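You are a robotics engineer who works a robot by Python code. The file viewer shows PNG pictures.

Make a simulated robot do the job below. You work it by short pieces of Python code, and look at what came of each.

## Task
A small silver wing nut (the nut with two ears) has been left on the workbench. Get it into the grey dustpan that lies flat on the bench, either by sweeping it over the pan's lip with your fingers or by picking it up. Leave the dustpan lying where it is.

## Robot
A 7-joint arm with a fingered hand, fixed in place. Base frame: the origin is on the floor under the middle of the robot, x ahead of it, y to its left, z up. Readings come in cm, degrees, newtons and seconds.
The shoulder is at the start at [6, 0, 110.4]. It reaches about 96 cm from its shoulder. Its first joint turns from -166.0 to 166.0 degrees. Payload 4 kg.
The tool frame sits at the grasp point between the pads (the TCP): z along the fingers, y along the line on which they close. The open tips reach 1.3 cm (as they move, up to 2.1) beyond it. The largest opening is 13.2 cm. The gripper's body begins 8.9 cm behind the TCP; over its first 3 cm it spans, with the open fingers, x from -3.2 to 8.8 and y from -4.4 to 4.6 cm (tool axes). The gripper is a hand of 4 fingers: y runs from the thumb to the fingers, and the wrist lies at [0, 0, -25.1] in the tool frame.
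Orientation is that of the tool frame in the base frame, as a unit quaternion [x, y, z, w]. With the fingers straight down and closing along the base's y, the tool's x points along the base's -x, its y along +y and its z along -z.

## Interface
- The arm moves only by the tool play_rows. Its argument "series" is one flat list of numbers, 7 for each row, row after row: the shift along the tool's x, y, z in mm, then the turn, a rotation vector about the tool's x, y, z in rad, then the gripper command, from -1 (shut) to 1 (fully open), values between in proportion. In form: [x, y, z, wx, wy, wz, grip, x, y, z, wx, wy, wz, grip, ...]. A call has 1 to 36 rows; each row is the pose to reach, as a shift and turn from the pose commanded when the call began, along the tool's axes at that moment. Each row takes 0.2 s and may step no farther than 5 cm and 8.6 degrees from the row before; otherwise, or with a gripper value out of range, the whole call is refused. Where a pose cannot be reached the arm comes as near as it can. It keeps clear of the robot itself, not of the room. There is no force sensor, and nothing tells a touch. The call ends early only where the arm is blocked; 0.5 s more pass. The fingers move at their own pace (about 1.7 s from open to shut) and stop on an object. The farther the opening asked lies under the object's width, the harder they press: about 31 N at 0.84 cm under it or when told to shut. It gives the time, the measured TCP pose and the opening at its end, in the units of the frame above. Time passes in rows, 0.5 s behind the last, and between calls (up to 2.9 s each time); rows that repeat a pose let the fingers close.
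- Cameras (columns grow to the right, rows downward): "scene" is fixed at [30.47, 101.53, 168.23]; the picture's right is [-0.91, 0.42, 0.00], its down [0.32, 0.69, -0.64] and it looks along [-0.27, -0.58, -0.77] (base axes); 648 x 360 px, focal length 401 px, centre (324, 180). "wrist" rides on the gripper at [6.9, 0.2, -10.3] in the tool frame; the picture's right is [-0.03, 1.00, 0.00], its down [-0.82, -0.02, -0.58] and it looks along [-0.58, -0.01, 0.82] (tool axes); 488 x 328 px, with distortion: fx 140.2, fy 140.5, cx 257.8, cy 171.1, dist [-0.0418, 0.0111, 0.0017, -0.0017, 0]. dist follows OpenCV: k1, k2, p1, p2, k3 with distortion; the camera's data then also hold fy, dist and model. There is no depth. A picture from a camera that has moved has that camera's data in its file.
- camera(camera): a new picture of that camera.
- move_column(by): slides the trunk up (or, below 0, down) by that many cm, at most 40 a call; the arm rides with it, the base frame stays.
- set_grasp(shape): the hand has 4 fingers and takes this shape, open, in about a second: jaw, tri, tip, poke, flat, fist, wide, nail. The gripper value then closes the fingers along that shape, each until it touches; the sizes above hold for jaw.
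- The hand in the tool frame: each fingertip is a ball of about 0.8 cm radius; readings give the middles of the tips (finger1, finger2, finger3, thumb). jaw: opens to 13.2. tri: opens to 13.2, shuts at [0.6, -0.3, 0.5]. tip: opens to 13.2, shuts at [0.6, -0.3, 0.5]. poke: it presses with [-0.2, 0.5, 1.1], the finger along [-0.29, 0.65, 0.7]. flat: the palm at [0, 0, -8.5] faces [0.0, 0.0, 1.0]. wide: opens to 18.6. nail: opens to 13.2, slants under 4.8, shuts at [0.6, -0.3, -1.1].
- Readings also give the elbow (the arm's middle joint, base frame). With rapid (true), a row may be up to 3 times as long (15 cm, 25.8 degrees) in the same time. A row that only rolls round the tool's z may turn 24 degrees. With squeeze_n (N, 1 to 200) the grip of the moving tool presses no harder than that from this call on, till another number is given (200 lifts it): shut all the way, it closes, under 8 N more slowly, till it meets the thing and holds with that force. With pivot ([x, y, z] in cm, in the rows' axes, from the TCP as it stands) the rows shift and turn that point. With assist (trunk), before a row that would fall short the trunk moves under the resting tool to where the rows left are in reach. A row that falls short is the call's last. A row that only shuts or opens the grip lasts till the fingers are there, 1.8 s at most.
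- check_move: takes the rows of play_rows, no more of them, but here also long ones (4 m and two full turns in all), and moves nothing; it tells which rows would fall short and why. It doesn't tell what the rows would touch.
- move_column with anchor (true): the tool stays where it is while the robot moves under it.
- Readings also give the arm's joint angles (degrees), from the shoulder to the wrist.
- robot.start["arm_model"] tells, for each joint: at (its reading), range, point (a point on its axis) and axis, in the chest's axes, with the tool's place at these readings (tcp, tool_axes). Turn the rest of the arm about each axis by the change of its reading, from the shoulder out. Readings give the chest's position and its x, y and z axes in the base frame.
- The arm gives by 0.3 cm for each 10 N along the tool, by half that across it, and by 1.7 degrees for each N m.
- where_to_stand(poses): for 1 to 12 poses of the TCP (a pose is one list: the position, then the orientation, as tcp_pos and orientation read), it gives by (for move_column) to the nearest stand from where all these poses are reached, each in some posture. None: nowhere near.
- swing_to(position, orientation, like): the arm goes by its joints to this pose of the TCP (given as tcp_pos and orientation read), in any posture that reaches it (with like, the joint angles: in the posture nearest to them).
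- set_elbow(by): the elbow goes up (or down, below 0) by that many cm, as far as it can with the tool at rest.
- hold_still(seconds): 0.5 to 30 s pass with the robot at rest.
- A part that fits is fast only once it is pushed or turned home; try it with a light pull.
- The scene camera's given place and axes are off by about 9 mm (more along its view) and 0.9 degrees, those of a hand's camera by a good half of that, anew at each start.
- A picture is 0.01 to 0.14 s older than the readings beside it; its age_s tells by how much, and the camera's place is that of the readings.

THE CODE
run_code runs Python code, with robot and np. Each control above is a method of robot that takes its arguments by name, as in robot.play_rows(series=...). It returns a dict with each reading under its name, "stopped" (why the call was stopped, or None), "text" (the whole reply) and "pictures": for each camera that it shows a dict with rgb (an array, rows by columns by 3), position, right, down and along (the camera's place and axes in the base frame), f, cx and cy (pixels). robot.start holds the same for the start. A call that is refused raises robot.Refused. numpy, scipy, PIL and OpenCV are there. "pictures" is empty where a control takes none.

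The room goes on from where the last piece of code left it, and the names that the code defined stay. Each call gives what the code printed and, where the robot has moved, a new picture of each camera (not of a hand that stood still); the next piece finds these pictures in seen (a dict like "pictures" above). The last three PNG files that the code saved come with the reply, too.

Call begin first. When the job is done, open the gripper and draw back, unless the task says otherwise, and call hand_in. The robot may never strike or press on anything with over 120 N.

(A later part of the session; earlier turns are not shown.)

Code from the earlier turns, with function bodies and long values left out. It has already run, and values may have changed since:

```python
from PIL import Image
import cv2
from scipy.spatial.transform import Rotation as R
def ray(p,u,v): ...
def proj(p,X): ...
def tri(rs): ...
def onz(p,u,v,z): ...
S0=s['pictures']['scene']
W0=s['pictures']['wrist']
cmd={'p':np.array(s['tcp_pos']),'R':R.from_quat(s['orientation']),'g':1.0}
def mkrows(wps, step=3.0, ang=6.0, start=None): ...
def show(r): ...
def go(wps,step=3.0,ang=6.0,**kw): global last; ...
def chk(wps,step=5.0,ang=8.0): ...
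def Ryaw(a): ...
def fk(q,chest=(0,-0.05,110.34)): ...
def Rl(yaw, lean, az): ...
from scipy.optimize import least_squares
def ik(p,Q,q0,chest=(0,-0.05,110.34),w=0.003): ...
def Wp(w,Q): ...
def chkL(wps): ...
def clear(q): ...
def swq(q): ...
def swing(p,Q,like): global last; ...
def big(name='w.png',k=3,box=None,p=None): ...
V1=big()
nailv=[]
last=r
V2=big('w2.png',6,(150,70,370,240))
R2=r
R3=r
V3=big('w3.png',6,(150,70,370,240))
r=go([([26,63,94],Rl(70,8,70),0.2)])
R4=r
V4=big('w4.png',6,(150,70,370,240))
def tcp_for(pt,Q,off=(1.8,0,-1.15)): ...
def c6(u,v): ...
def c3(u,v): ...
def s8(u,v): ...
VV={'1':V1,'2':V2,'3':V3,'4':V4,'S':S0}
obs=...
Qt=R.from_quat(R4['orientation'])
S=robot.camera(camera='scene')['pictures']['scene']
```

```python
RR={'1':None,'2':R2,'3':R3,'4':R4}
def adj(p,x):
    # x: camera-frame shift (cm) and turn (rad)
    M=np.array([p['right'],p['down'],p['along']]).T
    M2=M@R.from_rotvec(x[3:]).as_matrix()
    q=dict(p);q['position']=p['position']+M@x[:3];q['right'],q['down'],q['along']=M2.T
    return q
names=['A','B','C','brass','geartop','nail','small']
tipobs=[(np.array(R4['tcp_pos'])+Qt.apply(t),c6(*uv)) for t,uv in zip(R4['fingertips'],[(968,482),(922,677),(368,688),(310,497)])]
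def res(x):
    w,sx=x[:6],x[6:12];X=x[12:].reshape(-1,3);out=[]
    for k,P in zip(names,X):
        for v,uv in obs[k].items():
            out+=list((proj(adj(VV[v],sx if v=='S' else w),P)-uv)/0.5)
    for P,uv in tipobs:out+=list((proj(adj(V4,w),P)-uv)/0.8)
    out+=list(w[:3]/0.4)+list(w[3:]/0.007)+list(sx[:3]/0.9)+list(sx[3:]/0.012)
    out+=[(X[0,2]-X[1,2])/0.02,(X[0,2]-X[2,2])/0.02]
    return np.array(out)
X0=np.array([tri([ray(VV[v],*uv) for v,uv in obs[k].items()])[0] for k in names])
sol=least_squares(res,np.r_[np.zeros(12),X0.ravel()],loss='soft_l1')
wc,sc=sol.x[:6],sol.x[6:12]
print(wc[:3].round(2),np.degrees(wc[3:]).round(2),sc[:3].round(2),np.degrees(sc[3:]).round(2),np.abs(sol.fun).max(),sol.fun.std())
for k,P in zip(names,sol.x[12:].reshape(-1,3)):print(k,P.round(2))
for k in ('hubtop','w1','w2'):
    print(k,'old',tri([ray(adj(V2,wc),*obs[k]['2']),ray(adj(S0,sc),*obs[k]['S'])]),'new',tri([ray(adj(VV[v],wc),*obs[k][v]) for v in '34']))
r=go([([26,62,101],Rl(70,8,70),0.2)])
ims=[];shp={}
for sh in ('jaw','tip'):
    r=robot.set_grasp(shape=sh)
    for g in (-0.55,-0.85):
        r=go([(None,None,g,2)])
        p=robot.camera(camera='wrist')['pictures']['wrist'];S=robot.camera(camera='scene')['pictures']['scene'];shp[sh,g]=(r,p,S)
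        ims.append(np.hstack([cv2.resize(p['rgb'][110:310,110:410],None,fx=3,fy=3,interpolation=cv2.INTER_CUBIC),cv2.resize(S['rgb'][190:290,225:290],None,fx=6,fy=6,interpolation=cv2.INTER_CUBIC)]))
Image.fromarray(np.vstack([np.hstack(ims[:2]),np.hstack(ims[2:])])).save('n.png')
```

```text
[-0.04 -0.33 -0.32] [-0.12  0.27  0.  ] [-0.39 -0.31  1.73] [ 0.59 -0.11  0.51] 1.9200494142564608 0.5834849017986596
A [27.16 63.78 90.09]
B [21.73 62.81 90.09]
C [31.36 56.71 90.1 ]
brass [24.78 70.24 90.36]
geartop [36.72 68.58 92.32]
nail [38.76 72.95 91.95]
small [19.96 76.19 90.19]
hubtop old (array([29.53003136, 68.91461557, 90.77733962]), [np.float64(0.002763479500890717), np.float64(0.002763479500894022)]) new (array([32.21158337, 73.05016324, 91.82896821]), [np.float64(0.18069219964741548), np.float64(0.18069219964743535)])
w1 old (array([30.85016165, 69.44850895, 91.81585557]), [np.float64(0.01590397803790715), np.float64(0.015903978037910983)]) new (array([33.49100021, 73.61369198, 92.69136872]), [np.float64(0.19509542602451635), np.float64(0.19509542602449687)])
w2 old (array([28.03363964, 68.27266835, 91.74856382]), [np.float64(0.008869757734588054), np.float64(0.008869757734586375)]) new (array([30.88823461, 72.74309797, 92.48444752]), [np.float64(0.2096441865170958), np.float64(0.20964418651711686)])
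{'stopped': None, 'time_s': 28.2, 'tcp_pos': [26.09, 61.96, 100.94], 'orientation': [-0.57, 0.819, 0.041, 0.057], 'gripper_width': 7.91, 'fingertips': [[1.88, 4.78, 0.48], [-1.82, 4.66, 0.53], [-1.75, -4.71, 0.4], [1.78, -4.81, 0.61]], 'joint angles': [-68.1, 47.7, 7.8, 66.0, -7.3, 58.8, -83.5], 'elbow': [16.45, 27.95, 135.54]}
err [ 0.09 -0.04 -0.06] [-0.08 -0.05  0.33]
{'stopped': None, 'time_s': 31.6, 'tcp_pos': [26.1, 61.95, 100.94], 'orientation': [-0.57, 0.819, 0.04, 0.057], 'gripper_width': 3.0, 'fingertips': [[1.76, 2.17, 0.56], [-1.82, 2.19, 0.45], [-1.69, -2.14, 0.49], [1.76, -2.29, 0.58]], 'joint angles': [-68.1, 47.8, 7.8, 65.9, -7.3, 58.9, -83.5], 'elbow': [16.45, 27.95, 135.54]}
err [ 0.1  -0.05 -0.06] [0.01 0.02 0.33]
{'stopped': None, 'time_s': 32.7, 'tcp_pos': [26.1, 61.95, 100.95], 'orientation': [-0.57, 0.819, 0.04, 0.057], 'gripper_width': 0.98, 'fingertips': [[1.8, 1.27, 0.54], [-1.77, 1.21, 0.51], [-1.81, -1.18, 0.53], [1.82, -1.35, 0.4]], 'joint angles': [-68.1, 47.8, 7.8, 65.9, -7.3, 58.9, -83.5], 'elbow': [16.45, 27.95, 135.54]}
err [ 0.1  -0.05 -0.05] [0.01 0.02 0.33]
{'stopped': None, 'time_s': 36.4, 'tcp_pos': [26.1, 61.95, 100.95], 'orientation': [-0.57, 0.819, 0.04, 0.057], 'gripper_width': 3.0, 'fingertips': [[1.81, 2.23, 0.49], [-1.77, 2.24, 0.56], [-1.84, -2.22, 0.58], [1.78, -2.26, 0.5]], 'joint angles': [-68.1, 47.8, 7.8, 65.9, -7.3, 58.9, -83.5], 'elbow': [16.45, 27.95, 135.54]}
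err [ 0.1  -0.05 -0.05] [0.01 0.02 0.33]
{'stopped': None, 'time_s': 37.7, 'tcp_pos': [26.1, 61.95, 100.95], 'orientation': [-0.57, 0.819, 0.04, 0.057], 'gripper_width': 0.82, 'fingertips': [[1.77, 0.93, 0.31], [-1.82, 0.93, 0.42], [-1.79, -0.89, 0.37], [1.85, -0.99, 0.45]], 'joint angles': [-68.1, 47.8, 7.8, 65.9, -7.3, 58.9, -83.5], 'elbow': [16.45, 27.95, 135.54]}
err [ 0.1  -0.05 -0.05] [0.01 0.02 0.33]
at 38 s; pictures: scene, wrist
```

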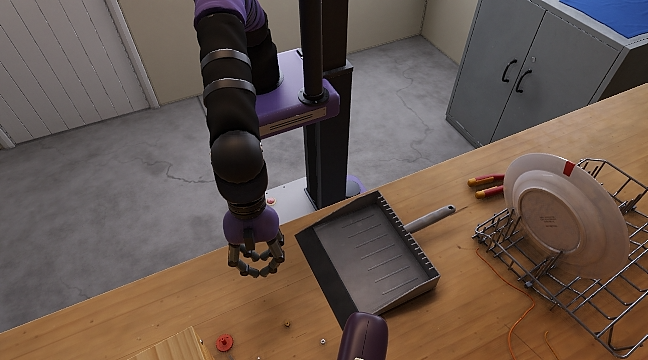

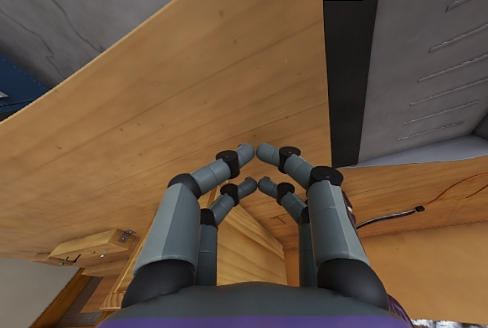

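View /workdir/runs/start0/n.png

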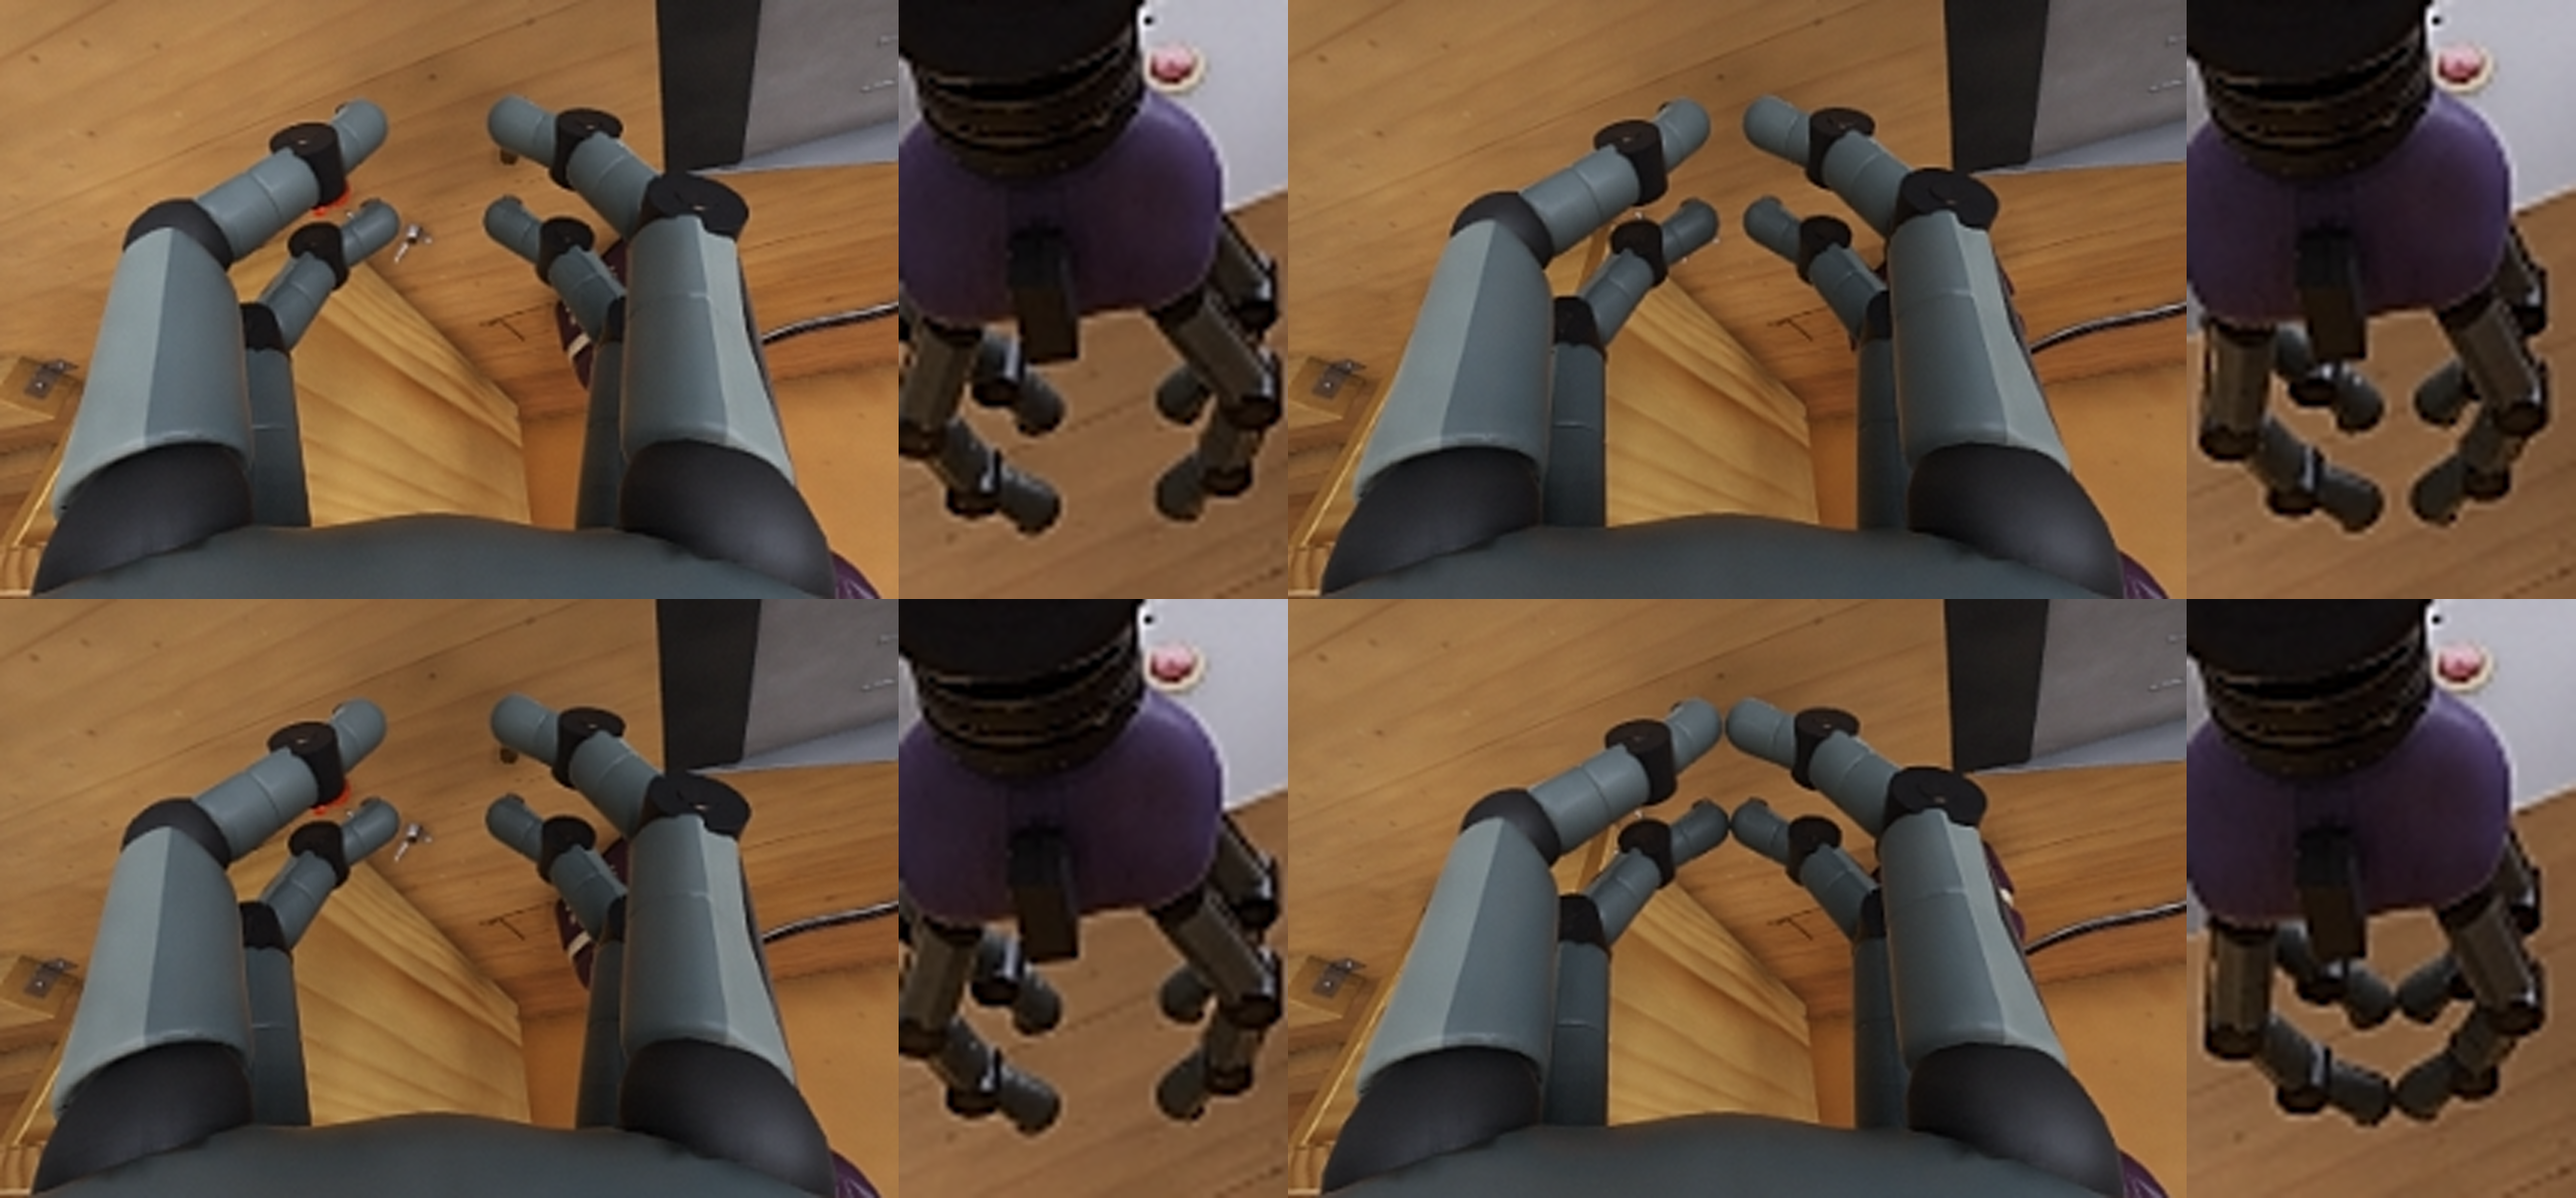

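```python
def intool(r,p,uv,x):
    o,d=ray(adj(p,wc),*uv);Q=R.from_quat(r['orientation']);o=Q.inv().apply(o-r['tcp_pos']);d=Q.inv().apply(d)
    return (o+d*(x-o[0])/d[0]).round(2)
r_,p_,_=shp['jaw',-0.55]
for uv,x in (((303,140),2.7),((587,127),2.7),((697,205),2.8),((175,240),1.8),((358,128),1.8),((517,123),1.8)):
    print(intool(r_,p_,(110+uv[0]/3-.3,110+uv[1]/3-.3),x))
r_,p_=nailv[2]
for uv,x in (((1460,205),2.7),((1812,195),2.7),((1945,270),2.8),((1560,215),1.8),((1718,211),1.8)):
    print('nail',intool(r_,p_,(150+(uv[0]-1320)/3-.3,90+uv[1]/3-.3),x))
for v in '34':
    print(v,[onz(adj(VV[v],wc),*obs[k][v],z).round(2) for k,z in (('hubtop',90.85),('w1',91.78),('w2',91.78))])
print('crate',[onz(adj(V3,wc),*c6(*uv),90.1).round(1) for uv in ((537,677),(1000,870),(310,870))], tri([ray(adj(S0,sc),*c3(575,982)),ray(adj(V1,wc),*c3(682,688))]))
print('crate V1',[onz(adj(V1,wc),*c3(*uv),90.1).round(1) for uv in ((708,545),(840,730))])
print('screw',[onz(adj(V3,wc),*c6(*uv),90.3).round(1) for uv in ((573,633),(612,645))])
print('gear',[onz(adj(V3,wc),*c6(*uv),90.3).round(1) for uv in ((442,598),(552,600),(497,556))])
print('drill',tri([ray(adj(S0,sc),*c3(1095,945)),ray(adj(W0,wc),*c3(1455,800))]),[onz(adj(V1,wc),*c3(*uv),90.1).round(1) for uv in ((915,552),(868,600),(960,565))])
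r=go([([29,67,98.5],Rl(55,20,55),-0.3)]);R6=r
V6=big('w6.png',6,(150,70,370,240))
```

```text
[ 2.7  -3.08 -1.78]
[ 2.7   3.61 -1.41]
[ 2.8   4.67 -4.56]
[ 1.8  -5.24 -4.14]
[ 1.8  -2.3   0.47]
[1.8  2.29 0.6 ]
nail [ 2.7  -4.03 -2.25]
nail [ 2.7   3.98 -2.11]
nail [ 2.8   5.33 -4.99]
nail [ 1.8  -2.02 -1.3 ]
nail [ 1.8   2.02 -1.25]
3 [array([32.74, 73.93, 90.85]), array([34.07, 74.5 , 91.78]), array([31.14, 73.36, 91.78])]
4 [array([33.3 , 74.79, 90.85]), array([34.74, 75.45, 91.78]), array([31.72, 74.11, 91.78])]
crate [array([39.1, 71.8, 90.1]), array([36.5, 97.2, 90.1]), array([57.9, 73.4, 90.1])] (array([ 38.92560228,  71.69412268, 108.14028245]), [np.float64(0.1053058313172007), np.float64(0.10530583131719391)])
crate V1 [array([39.1, 71.9, 90.1]), array([ 36.3, 117. ,  90.1])]
screw [array([36.4, 71.1, 90.3]), array([36. , 72.3, 90.3])]
gear [array([37.7, 67.4, 90.3]), array([35.6, 69.7, 90.3]), array([35.3, 67.5, 90.3])]
drill (array([ 16.24574384,  83.66334003, 115.24116269]), [np.float64(0.6873635502454473), np.float64(0.6873635502454425)]) [array([17.2, 81.5, 90.1]), array([24.3, 87.3, 90.1]), array([12.5, 85.5, 90.1])]
{'stopped': None, 'time_s': 39.0, 'tcp_pos': [29.04, 66.94, 98.48], 'orientation': [-0.455, 0.873, 0.083, 0.153], 'gripper_width': 4.56, 'fingertips': [[1.83, 3.11, 0.48], [-1.79, 3.11, 0.5], [-1.76, -3.19, 0.5], [1.81, -3.03, 0.54]], 'joint angles': [-72.8, 51.5, 0.6, 64.9, -9.2, 44.7, -66.4], 'elbow': [14.98, 30.13, 133.67]}
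err [ 0.04 -0.06 -0.02] [-0.35 -0.05  0.  ]
at 39 s; pictures: scene, wrist, w6.png
```

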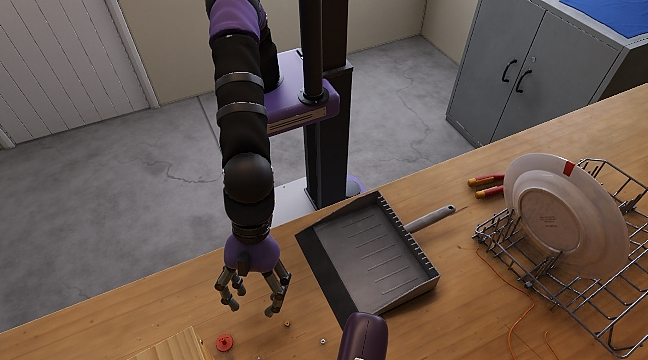

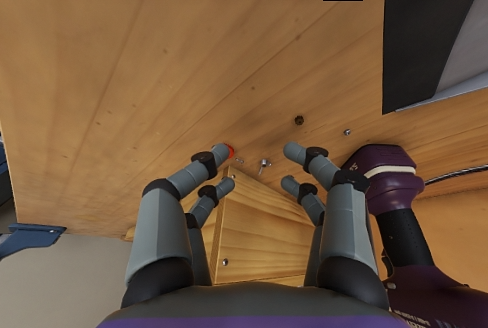

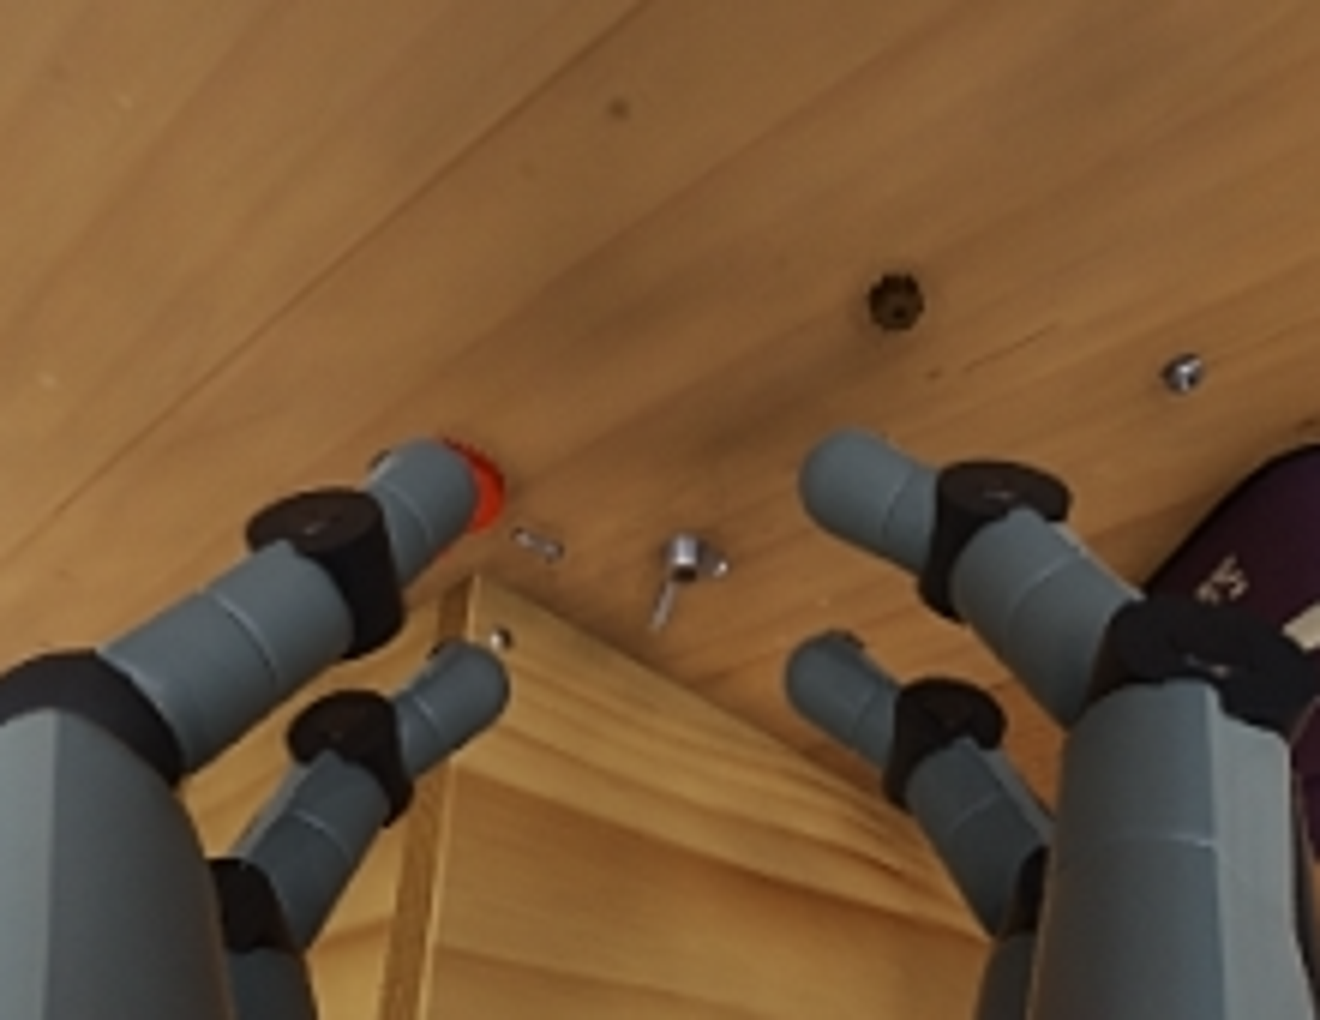

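```python
VV['6']=V6
obs['hubtop']['6']=c6(684,572);obs['w1']['6']=c6(658,626);obs['w2']['6']=c6(720,568)
print([onz(adj(V6,wc),*obs[k]['6'],z).round(2) for k,z in (('hubtop',90.85),('w1',91.78),('w2',91.78))])
for k in ('hubtop','w1','w2'):print(k,tri([ray(adj(VV[v],wc),*obs[k][v]) for v in '46']))
print('A',onz(adj(V6,wc),*c6(617,107),90.09),'brass',onz(adj(V6,wc),*c6(895,303),90.36),'crate',onz(adj(V6,wc),*c6(476,575),90.1),onz(adj(V6,wc),*c6(790,748),90.1))
def handpts(w,sh='tip'):
    out=[]
    for sx in (1.8,-1.8):
        for sy in (1,-1):
            if sh=='tip':J=[(w/2+.75,.5,.8),(w/2+1.9,-1.5,1.1),(w*.3+4.2,-4.4,1.25),(3.6,-9.5,1.4)]
            else:J=[(w/2+.85,-1.15,.8),(w/2+2.85,-2.15,1.1),(w*.3+4.7,-4.9,1.25),(3.6,-9.5,1.4)]
            for a,b in zip(J[:-1],J[1:]):
                for t in np.linspace(0,1,5):
                    y,z,rr=np.array(a)*(1-t)+np.array(b)*t;out.append((sx,sy*y,z,rr))
    for x in (-3.5,0,3.5):
        for y in (-4.6,0,4.6):
            for z in (-9,-12,-15,-20):out.append((x,y,z,0.2))
    out+=[(-7,0,-11,1),(-7,0,-15,1),(8.3,0,-10,1.5)]
    return np.array(out)
def clr(tcp,Q,w,sh='tip'):
    h=handpts(w,sh);P=tcp+Q.apply(h[:,:3]);rr=h[:,3]
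    a=np.radians(5.5);u=np.array([np.cos(a),np.sin(a)]);v=np.array([-np.sin(a),np.cos(a)])
    d=P[:,:2]-[39.0,71.8]
    dc=np.linalg.norm(np.c_[np.maximum(0,-d@u),np.maximum(0,-d@v),np.maximum(0,P[:,2]-108.2)],axis=1)-rr
    dg=np.linalg.norm(np.c_[P[:,:2]-[36.7,68.6],np.maximum(0,P[:,2]-92.4)],axis=1)-rr-.3
    ds=np.linalg.norm(P-[36.1,72,90.3],axis=1)-rr-.4
    return [round(float(x.min()),2) for x in (dc,dg,ds)]
N=np.array([33.15,74.6,90.9])
for sh,off in (('tip',(1.8,0,.5)),('nail',(1.8,0,-1.15))):
  for yaw in (25,35,45,55,65):
    for L in (28,32,36,40,45):
        Q=Rl(yaw,L,yaw);t=tcp_for(N,Q,off);q,e,_=ik(t,Q,[-70,65,0,45,0,45,-50],last['chest position'])
        if e<0.05 and 28<q[3]<52:print(sh,yaw,L,q,clr(t,Q,2.2,sh))
```

```text
[array([33.41, 74.92, 90.85]), array([34.88, 75.62, 91.78]), array([31.87, 74.32, 91.78])]
hubtop (array([33.53178041, 75.15894928, 90.63012522]), [np.float64(0.03478327764877971), np.float64(0.03478327764877291)])
w1 (array([35.05596254, 75.93034489, 91.52647847]), [np.float64(0.033892264866095784), np.float64(0.03389226486608685)])
w2 (array([32.04258697, 74.7085542 , 91.43599884]), [np.float64(0.04180309093725639), np.float64(0.04180309093726361)])
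A [27.24320486 63.81103557 90.09      ] brass [24.85613423 70.33634258 90.36      ] crate [39.11476921 72.01764011 90.1       ] [37.37647481 88.97580505 90.1       ]
tip 25 40 [-84.2  78.  -22.2  30.5 -15.1  50.9 -24. ] [1.54, 2.84, 1.23]
tip 25 45 [-88.6  76.4 -28.4  38.7 -16.2  44.3 -18.4] [1.74, 2.93, 1.23]
tip 35 36 [-81.6  73.4 -17.   37.9 -12.4  43.7 -37.5] [1.31, 2.13, 1.03]
tip 35 40 [-85.1  71.6 -21.9  45.  -13.2  37.1 -33.2] [1.44, 2.17, 1.04]
tip 35 45 [-90.   71.2 -29.5  51.5 -12.8  30.1 -28.1] [1.63, 2.22, 1.04]
tip 45 32 [-77.1  72.   -9.3  38.2 -10.6  42.8 -52.6] [0.86, 1.64, 0.85]
tip 45 36 [-79.7  69.1 -13.   46.6 -11.9  34.5 -48.6] [1.19, 1.59, 0.85]
tip 55 28 [-72.8  73.9  -2.2  32.3  -8.3  47.3 -68.1] [0.04, 1.56, 0.75]
tip 55 32 [-73.8  69.2  -3.5  43.7 -10.7  37.1 -64.7] [0.31, 1.39, 0.72]
tip 55 36 [-75.5  66.4  -6.1  51.6 -12.4  28.5 -61.1] [0.59, 1.23, 0.7]
tip 65 28 [-69.7  72.4   3.4  35.5  -8.   44.4 -80.7] [-0.33, 1.73, 0.75]
tip 65 32 [-69.4  68.1   3.8  46.1 -10.9  34.3 -77.9] [-0.11, 1.48, 0.71]
nail 25 45 [-86.2  79.7 -27.   32.8 -16.7  46.2 -19. ] [1.4, 1.8, 0.9]
nail 35 36 [-80.1  77.3 -16.2  31.6 -12.4  45.8 -38.2] [0.49, 1.0, 0.44]
nail 35 40 [-83.3  74.9 -21.   39.7 -13.3  38.6 -33.8] [0.67, 1.05, 0.45]
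nail 35 45 [-87.9  74.  -28.2  46.8 -13.3  31.4 -28.4] [0.91, 1.1, 0.46]
nail 45 32 [-76.2  76.1  -9.   31.7 -10.2  44.9 -53.3] [-0.0, 0.55, 0.05]
nail 45 36 [-78.6  72.5 -12.5  41.4 -11.7  36.1 -49.3] [0.15, 0.49, 0.04]
nail 45 40 [-81.6  70.7 -17.2  48.3 -12.3  28.7 -45.2] [0.31, 0.44, 0.04]
nail 55 32 [-73.4  73.   -3.5  38.1 -10.   38.8 -65.5] [-0.46, 0.59, -0.11]
nail 55 36 [-74.9  69.8  -5.8  46.7 -11.9  30.  -61.9] [-0.23, 0.4, -0.13]
nail 65 28 [-70.   77.1   2.6  28.1  -6.7  47.  -81.6] [-1.03, 1.31, 0.08]
nail 65 32 [-69.6  71.8   3.5  40.8 -10.   35.9 -78.8] [-0.85, 1.05, 0.04]
nail 65 36 [-69.7  68.6   3.1  49.1 -12.8  26.9 -75.5] [-0.67, 0.8, -0.01]
at 39 s; pictures: none, as the robot has not moved
```

```python
QG=Rl(32,39,32);OFF=(1.8,0,0.5)
N=np.array([33.45,75.0,90.9])
def pathclr(wps,w):
    rows,_=mkrows(wps,1.0,3.0);c=[]
    for row in rows:
        c.append(clr(cmd['p']+cmd['R'].apply(np.array(row[:3])/10),cmd['R']*R.from_rotvec(row[3:6]),w))
    return np.min(c,0)
w=[(tcp_for([29.5,69,97],QG,OFF),QG,-0.58),(tcp_for(N+[-0.8,-0.5,3.2],QG,OFF),QG,-0.58)]
print(pathclr(w,3.0));chk(w+[(tcp_for(N,QG,OFF),QG,-0.58)],2,5)
r=go(w,step=1.5,ang=4);R7=r
V7=big('w7.png',8,(180,90,340,220))
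def tipsW(r):return np.array(r['tcp_pos'])+R.from_quat(r['orientation']).apply(r['fingertips'])
print(tipsW(r).round(2))
```

```text
[1.75 3.78 3.26]
every row is in reach
fingertips at the last pose, as now bent (base frame): [[31.8, 77.6, 90.9], [34.2, 79.1, 93.2], [37.5, 73.9, 93.2], [35.1, 72.4, 90.9]]
{'stopped': None, 'time_s': 42.0, 'tcp_pos': [33.59, 75.17, 95.56], 'orientation': [-0.26, 0.907, 0.09, 0.32], 'gripper_width': 2.81, 'fingertips': [[1.85, 2.24, 0.52], [-1.82, 2.28, 0.47], [-1.83, -2.26, 0.5], [1.81, -2.16, 0.54]], 'joint angles': [-84.9, 70.6, -21.6, 40.4, -12.2, 44.7, -33.1], 'elbow': [10.6, 35.9, 122.07]}
err [ 0.02  0.1  -0.06] [ 0.19  0.18 -0.06]
[[31.46 76.48 93.99]
 [33.84 78.01 96.33]
 [36.26 74.17 96.32]
 [33.83 72.77 94.01]]
at 42 s; pictures: scene, wrist, w7.png
```

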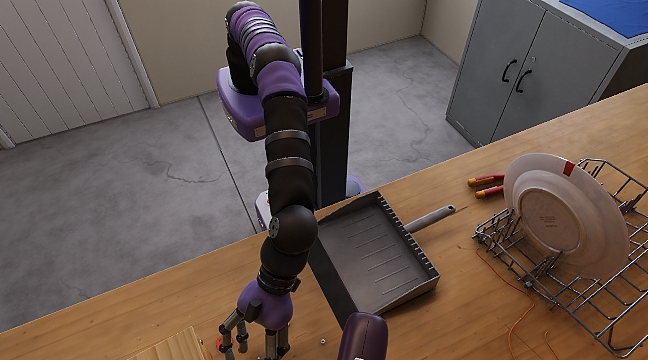

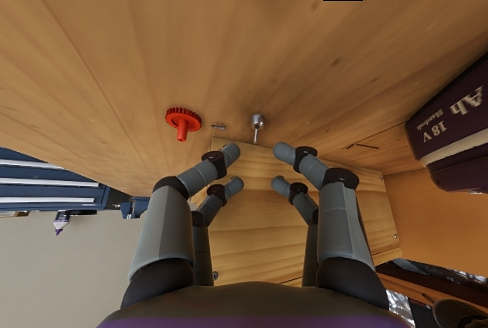

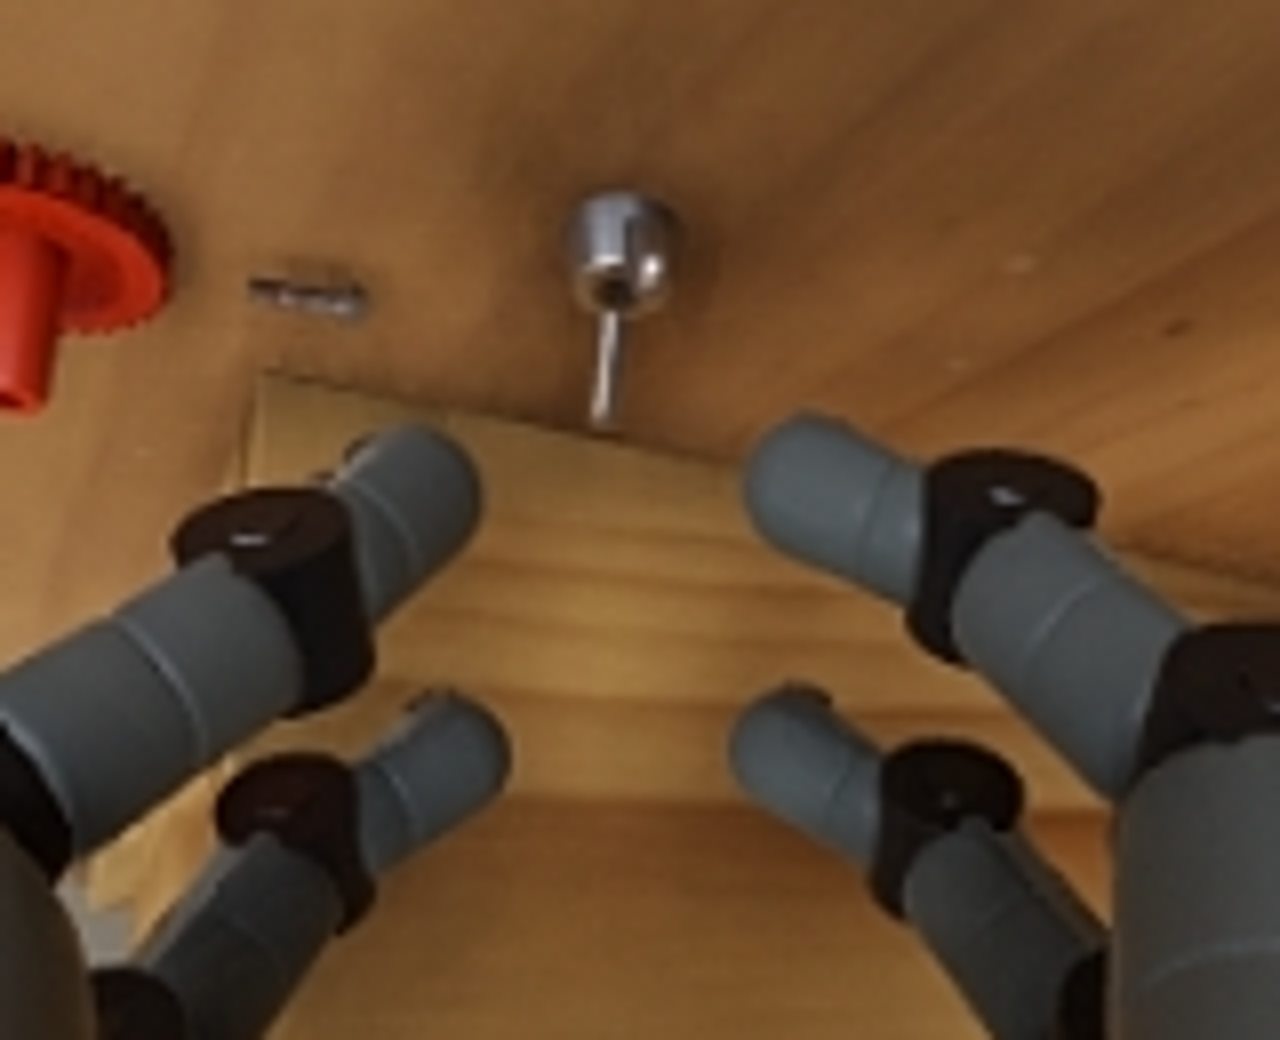

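```python
def c8(u,v):return (180+(u+.5)/8-.5,90+(v+.5)/8-.5)
VV['7']=V7
obs['hubN']={'4':obs['hubtop']['4'],'6':obs['hubtop']['6'],'7':c8(617,288)}
obs['w1N']={'4':obs['w1']['4'],'6':obs['w1']['6'],'7':c8(601,418)}
obs['w2N']={'4':obs['w2']['4'],'6':obs['w2']['6'],'7':c8(654,265)}
obs['A']['6']=c6(617,107);obs['brass']['6']=c6(895,303);obs['small']['6']=c6(1184,373);obs['nail']['6']=c6(499,638)
obs['geartop']['7']=c8(14,397)
obs['crate']={'3':c6(537,677),'6':c6(476,575),'7':c8(262,372),'2':c6(535,722)}
obs['speck']={'3':c6(852,712),'6':c6(823,601),'7':c8(1020,264),'2':c6(770,785)}
names=['A','B','C','brass','geartop','nail','small','hubN','w1N','w2N','crate','speck']
tipobs2=[(P,c8(*uv)) for P,uv in zip(tipsW(R7),[(812,483),(785,745),(455,757),(415,492)])]
def res(x):
    w,sx=x[:6],x[6:12];X=x[12:].reshape(-1,3);out=[]
    for k,P in zip(names,X):
        for v,uv in obs[k].items():
            out+=list((proj(adj(VV[v],sx if v=='S' else w),P)-uv)/0.5)
    for P,uv in tipobs:out+=list((proj(adj(V4,w),P)-uv)/0.8)
    for P,uv in tipobs2:out+=list((proj(adj(V7,w),P)-uv)/0.8)
    out+=list(w[:3]/0.4)+list(w[3:]/0.007)+list(sx[:3]/0.9)+list(sx[3:]/0.012)
    out+=[(X[0,2]-X[i,2])/0.02 for i in (1,2,10,11)]
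    return np.array(out)
X0=np.array([tri([ray(VV[v],*uv) for v,uv in obs[k].items()])[0] for k in names])
sol=least_squares(res,np.r_[np.zeros(12),X0.ravel()],loss='soft_l1')
wc,sc=sol.x[:6],sol.x[6:12]
print(wc[:3].round(2),np.degrees(wc[3:]).round(2),np.abs(sol.fun).max(),sol.fun.std())
XX=dict(zip(names,sol.x[12:].reshape(-1,3)))
for k,P in XX.items():print(k,P.round(2))
print('base near edge',onz(adj(V7,wc),*c8(622,191),XX['A'][2]))
```

```text
[ 0.12 -0.31 -0.44] [-0.15  0.21  0.04] 13.359921351421463 2.101527736258998
A [27.08 63.89 90.04]
B [21.57 62.92 90.04]
C [31.3  56.75 90.04]
brass [24.68 70.39 90.37]
geartop [36.65 68.65 92.42]
nail [38.72 73.05 92.01]
small [19.85 76.38 90.22]
hubN [33.27 74.95 90.91]
w1N [34.64 75.5  91.93]
w2N [31.8  74.54 91.63]
crate [39.09 71.98 90.04]
speck [31.28 80.1  90.04]
base near edge [32.62376875 74.6431908  90.03732663]
at 42 s; pictures: none, as the robot has not moved
```

```python
for k in names:
    print(k,{v:(proj(adj(VV[v],sc if v=='S' else wc),XX[k])-uv).round(1).tolist() for v,uv in obs[k].items()})
print([(proj(adj(V7,wc),P)-uv).round(1) for P,uv in tipobs2],[(proj(adj(V4,wc),P)-uv).round(1) for P,uv in tipobs])
for k,z in (('hubN',90.85),('w1N',91.7),('w2N',91.7)):
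    print(k,[onz(adj(VV[v],wc),*obs[k][v],z).round(2) for v in '467'])
```

```text
A {'2': [-0.2, -0.1], '3': [-0.1, 0.4], '4': [-0.0, -0.0], 'S': [0.0, -0.0], '6': [0.3, -0.2]}
B {'2': [-0.4, 0.5], '4': [0.3, -0.2], 'S': [-0.0, 0.1]}
C {'2': [-0.0, -0.1], '3': [-0.0, 0.5], '4': [0.2, -0.4]}
brass {'1': [-0.1, 0.1], '2': [0.2, 0.1], '3': [-0.3, 0.5], '4': [0.2, -0.1], 'S': [-0.0, 0.0], '6': [0.1, -0.3]}
geartop {'2': [0.2, 0.2], '3': [0.1, 0.5], '4': [-0.8, 0.1], 'S': [0.1, -0.2], '7': [0.1, -0.6]}
nail {'1': [0.0, -0.3], '2': [-0.2, 0.3], '3': [-0.0, 0.3], '4': [0.0, -0.1], '6': [0.2, -0.2]}
small {'1': [0.1, -0.1], '3': [0.0, 0.4], 'S': [-0.1, 0.0], '6': [0.0, -0.3]}
hubN {'4': [-0.1, 0.3], '6': [0.0, -0.1], '7': [0.0, -0.1]}
w1N {'4': [-0.1, 0.4], '6': [-0.1, -0.2], '7': [0.0, -0.1]}
w2N {'4': [-0.1, -0.0], '6': [0.1, -0.4], '7': [0.0, 0.2]}
crate {'3': [0.0, -0.1], '6': [-0.6, -0.6], '7': [0.2, 0.2], '2': [0.3, 0.1]}
speck {'3': [5.1, -6.7], '6': [-0.3, 0.4], '7': [-0.3, 0.8], '2': [4.4, -5.7]}
[array([1.5, 0.7]), array([2.5, 0.3]), array([-0.3, -0.4]), array([1.3, 0.9])] [array([-1.9, -0.7]), array([-2.2, -0.5]), array([-2.1,  0.1]), array([-1.9, -0.1])]
hubN [array([33.25, 74.96, 90.85]), array([33.33, 75.04, 90.85]), array([33.35, 74.99, 90.85])]
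w1N [array([34.8 , 75.79, 91.7 ]), array([34.88, 75.86, 91.7 ]), array([35.04, 75.72, 91.7 ])]
w2N [array([31.73, 74.43, 91.7 ]), array([31.83, 74.54, 91.7 ]), array([31.7 , 74.47, 91.7 ])]
at 42 s; pictures: none, as the robot has not moved
```

```python
N=np.array([33.31,75.0,90.85])
r=go([(tcp_for(N+[0,0,2.2],QG,OFF),QG,-0.6,2),(tcp_for(N+[0,0,0.45],QG,OFF),QG,-0.6,4)],step=0.6);R8=r
V8=big('w8.png',8,(180,90,340,220))
T=tipsW(r);print(T.round(2),'mid',((T[0]+T[3])/2).round(2))
print(proj(adj(V8,wc),XX['hubN'])*8-np.array([180,90])*8+3.5)
```

```text
{'stopped': None, 'time_s': 43.8, 'tcp_pos': [34.33, 75.62, 92.83], 'orientation': [-0.26, 0.906, 0.09, 0.321], 'gripper_width': 2.76, 'fingertips': [[1.78, 2.13, 0.5], [-1.82, 2.28, 0.47], [-1.78, -2.1, 0.45], [1.81, -2.16, 0.54]], 'joint angles': [-83.7, 74.8, -21.4, 36.2, -12.3, 44.5, -32.5], 'elbow': [11.58, 36.15, 119.72]}
err [0.1  0.05 0.01] [ 0.2   0.04 -0.1 ]
[[32.3  76.86 91.31]
 [34.57 78.46 93.6 ]
 [36.85 74.72 93.61]
 [34.57 73.22 91.28]] mid [33.43 75.04 91.3 ]
[601.71562631 454.36477649]
at 44 s; pictures: scene, wrist, w8.png
```

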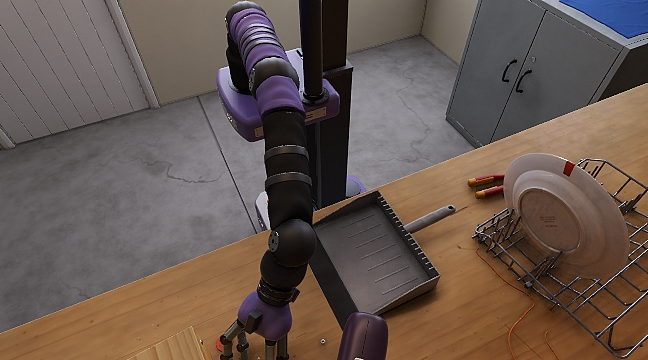

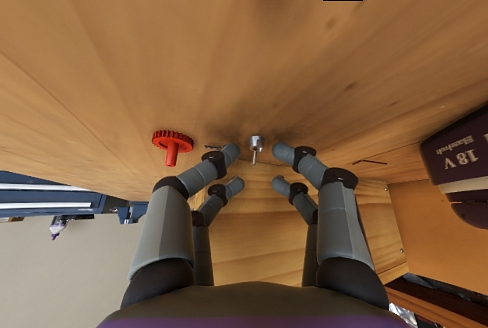

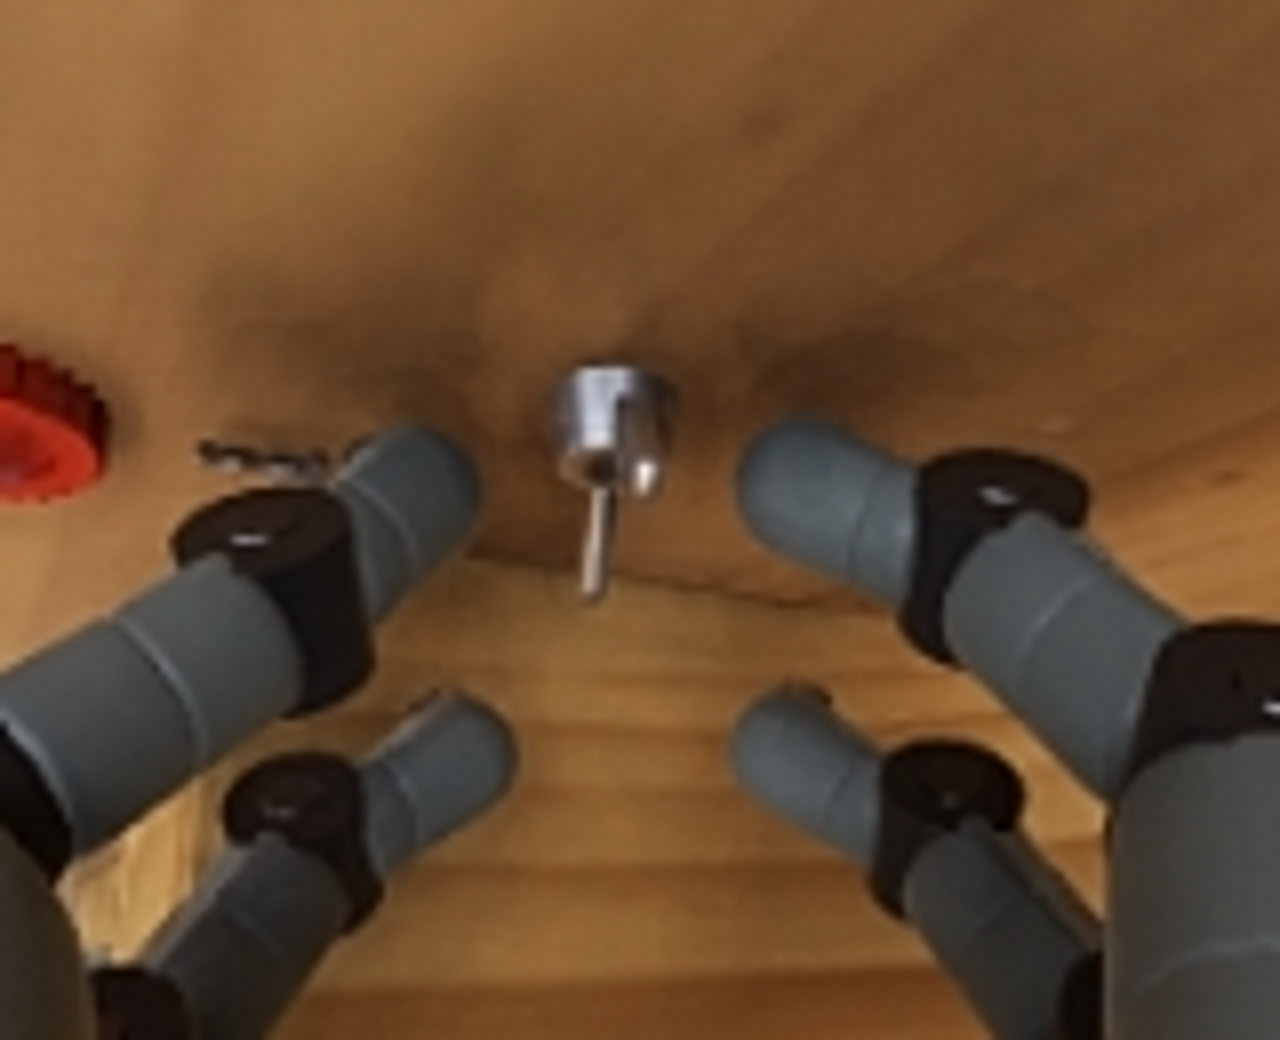

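```python
r=go([(tcp_for(N+[-0.05,-0.03,0.02],QG,OFF),QG,-0.6,3)],step=0.3)
T=tipsW(r);print('mid',((T[0]+T[3])/2).round(2))
V9=big('w9.png',8,(180,90,340,220))
r=go([(None,None,-1,6)],squeeze_n=6)
T=tipsW(r);print(T.round(2))
V10=big('w10.png',8,(180,90,340,220))
```

```text
{'stopped': None, 'time_s': 44.6, 'tcp_pos': [34.22, 75.55, 92.43], 'orientation': [-0.259, 0.906, 0.092, 0.321], 'gripper_width': 2.76, 'fingertips': [[1.78, 2.13, 0.5], [-1.82, 2.28, 0.47], [-1.78, -2.1, 0.45], [1.81, -2.16, 0.54]], 'joint angles': [-83.8, 74.8, -21.5, 36.8, -12.4, 43.8, -32.0], 'elbow': [11.44, 36.26, 119.93]}
err [0.04 0.01 0.04] [ 0.03 -0.03  0.08]
mid [33.32 74.97 90.9 ]
{'stopped': None, 'time_s': 46.3, 'tcp_pos': [34.15, 75.65, 92.56], 'orientation': [-0.259, 0.906, 0.092, 0.321], 'gripper_width': 0.33, 'fingertips': [[1.77, 1.18, 0.46], [-1.85, 0.75, 0.42], [-1.79, -0.49, 0.51], [1.85, -0.76, 0.45]], 'joint angles': [-83.9, 74.7, -21.4, 37.0, -12.4, 43.8, -32.0], 'elbow': [11.44, 36.26, 119.93]}
err [-0.03  0.11  0.17] [ 0.03 -0.03  0.08]
[[32.6  76.08 91.09]
 [35.2  77.19 93.4 ]
 [35.86 76.14 93.29]
 [33.57 74.4  91.05]]
at 46 s; pictures: scene, wrist, w9.png, w10.png
```

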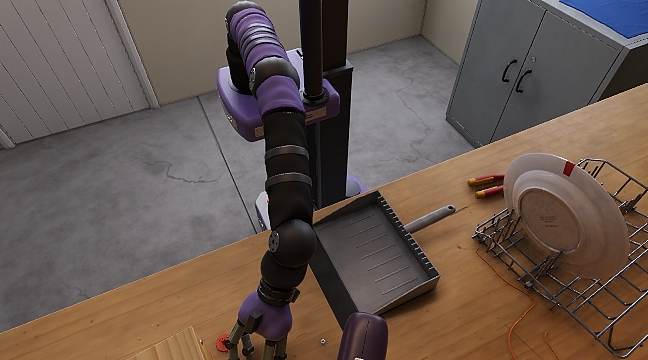

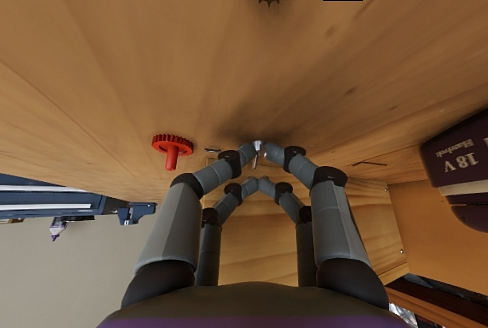

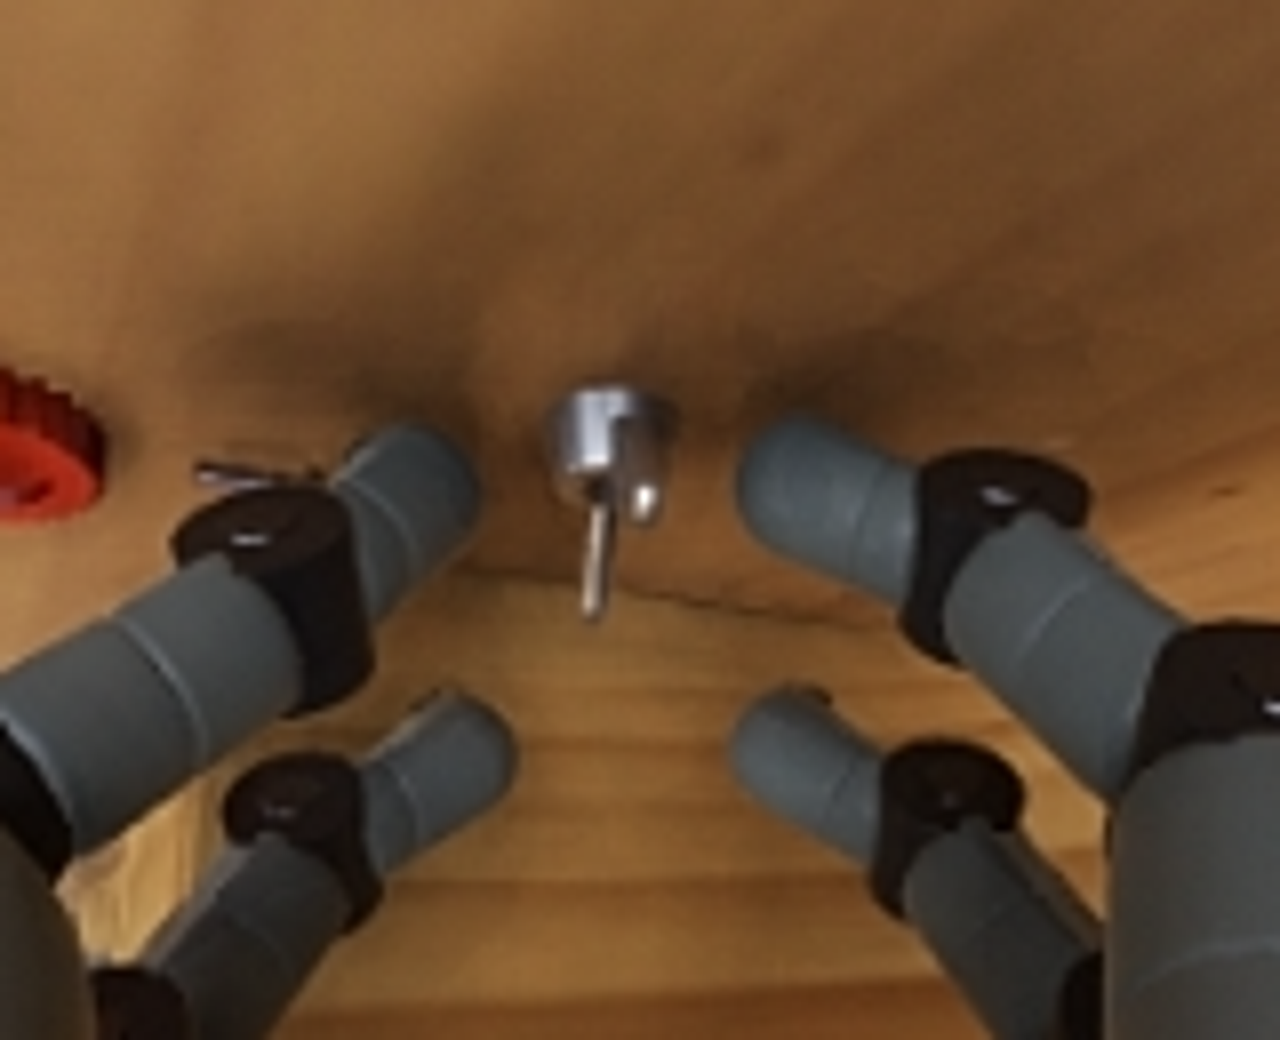

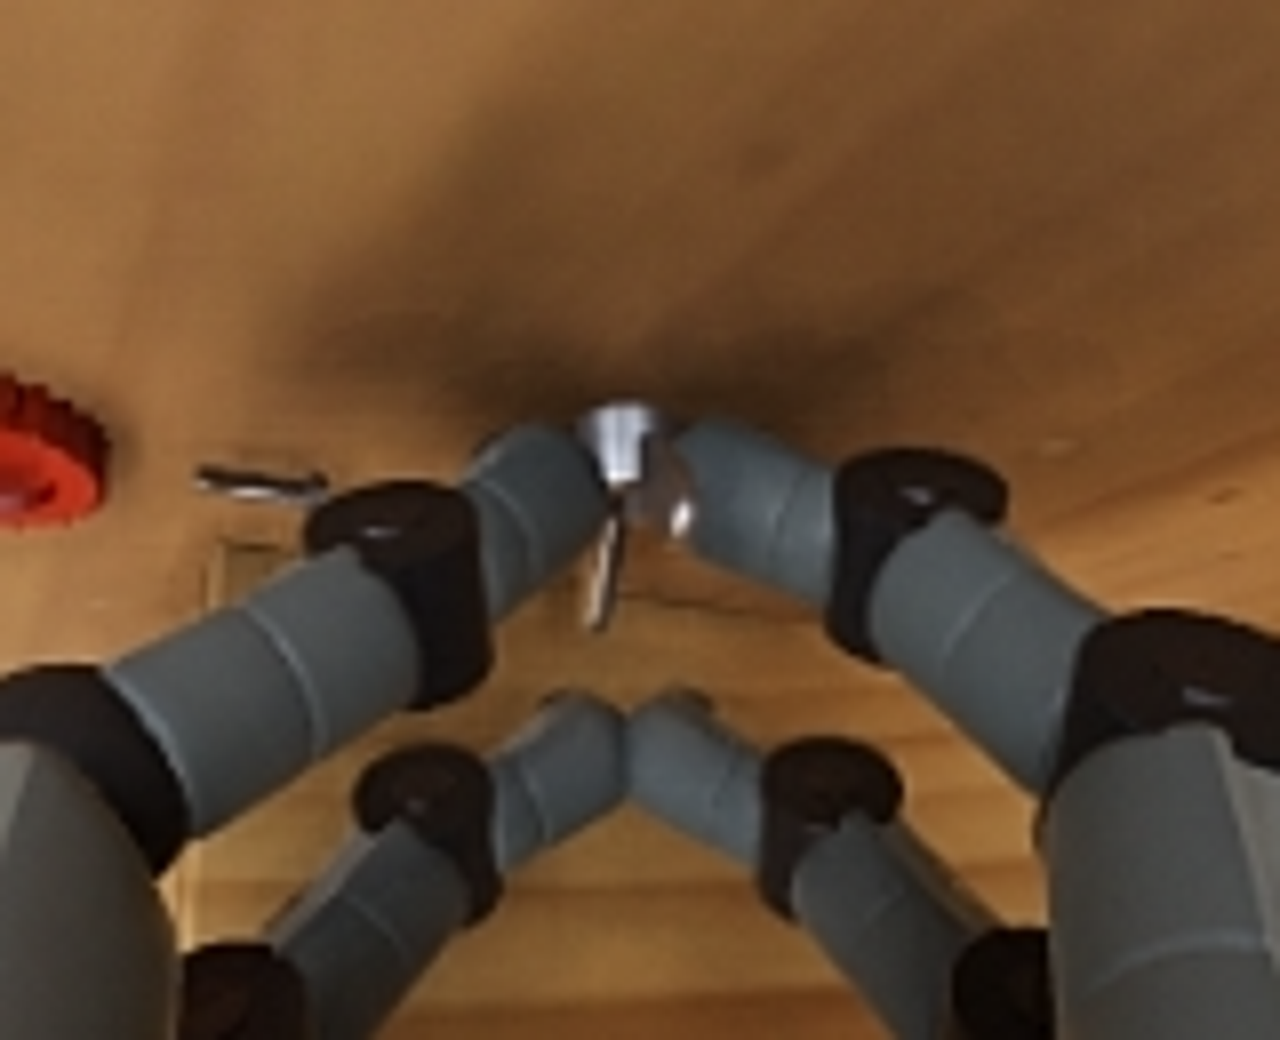

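```python
r=go([(cmd['p']+[-0.2,-0.2,2.0],None,-1,6)],step=0.4)
V11=big('w11.png',8,(180,90,340,220))
```

```text
{'stopped': None, 'time_s': 47.9, 'tcp_pos': [33.99, 75.37, 94.33], 'orientation': [-0.259, 0.906, 0.091, 0.321], 'gripper_width': 0.26, 'fingertips': [[1.76, 1.07, 0.37], [-1.8, 0.72, 0.45], [-1.78, -0.58, 0.51], [1.83, -0.72, 0.41]], 'joint angles': [-84.3, 72.4, -21.3, 38.9, -12.5, 44.3, -32.6], 'elbow': [10.83, 35.74, 121.2]}
err [ 0.01  0.03 -0.06] [0.14 0.   0.04]
at 48 s; pictures: scene, wrist, w11.png
```

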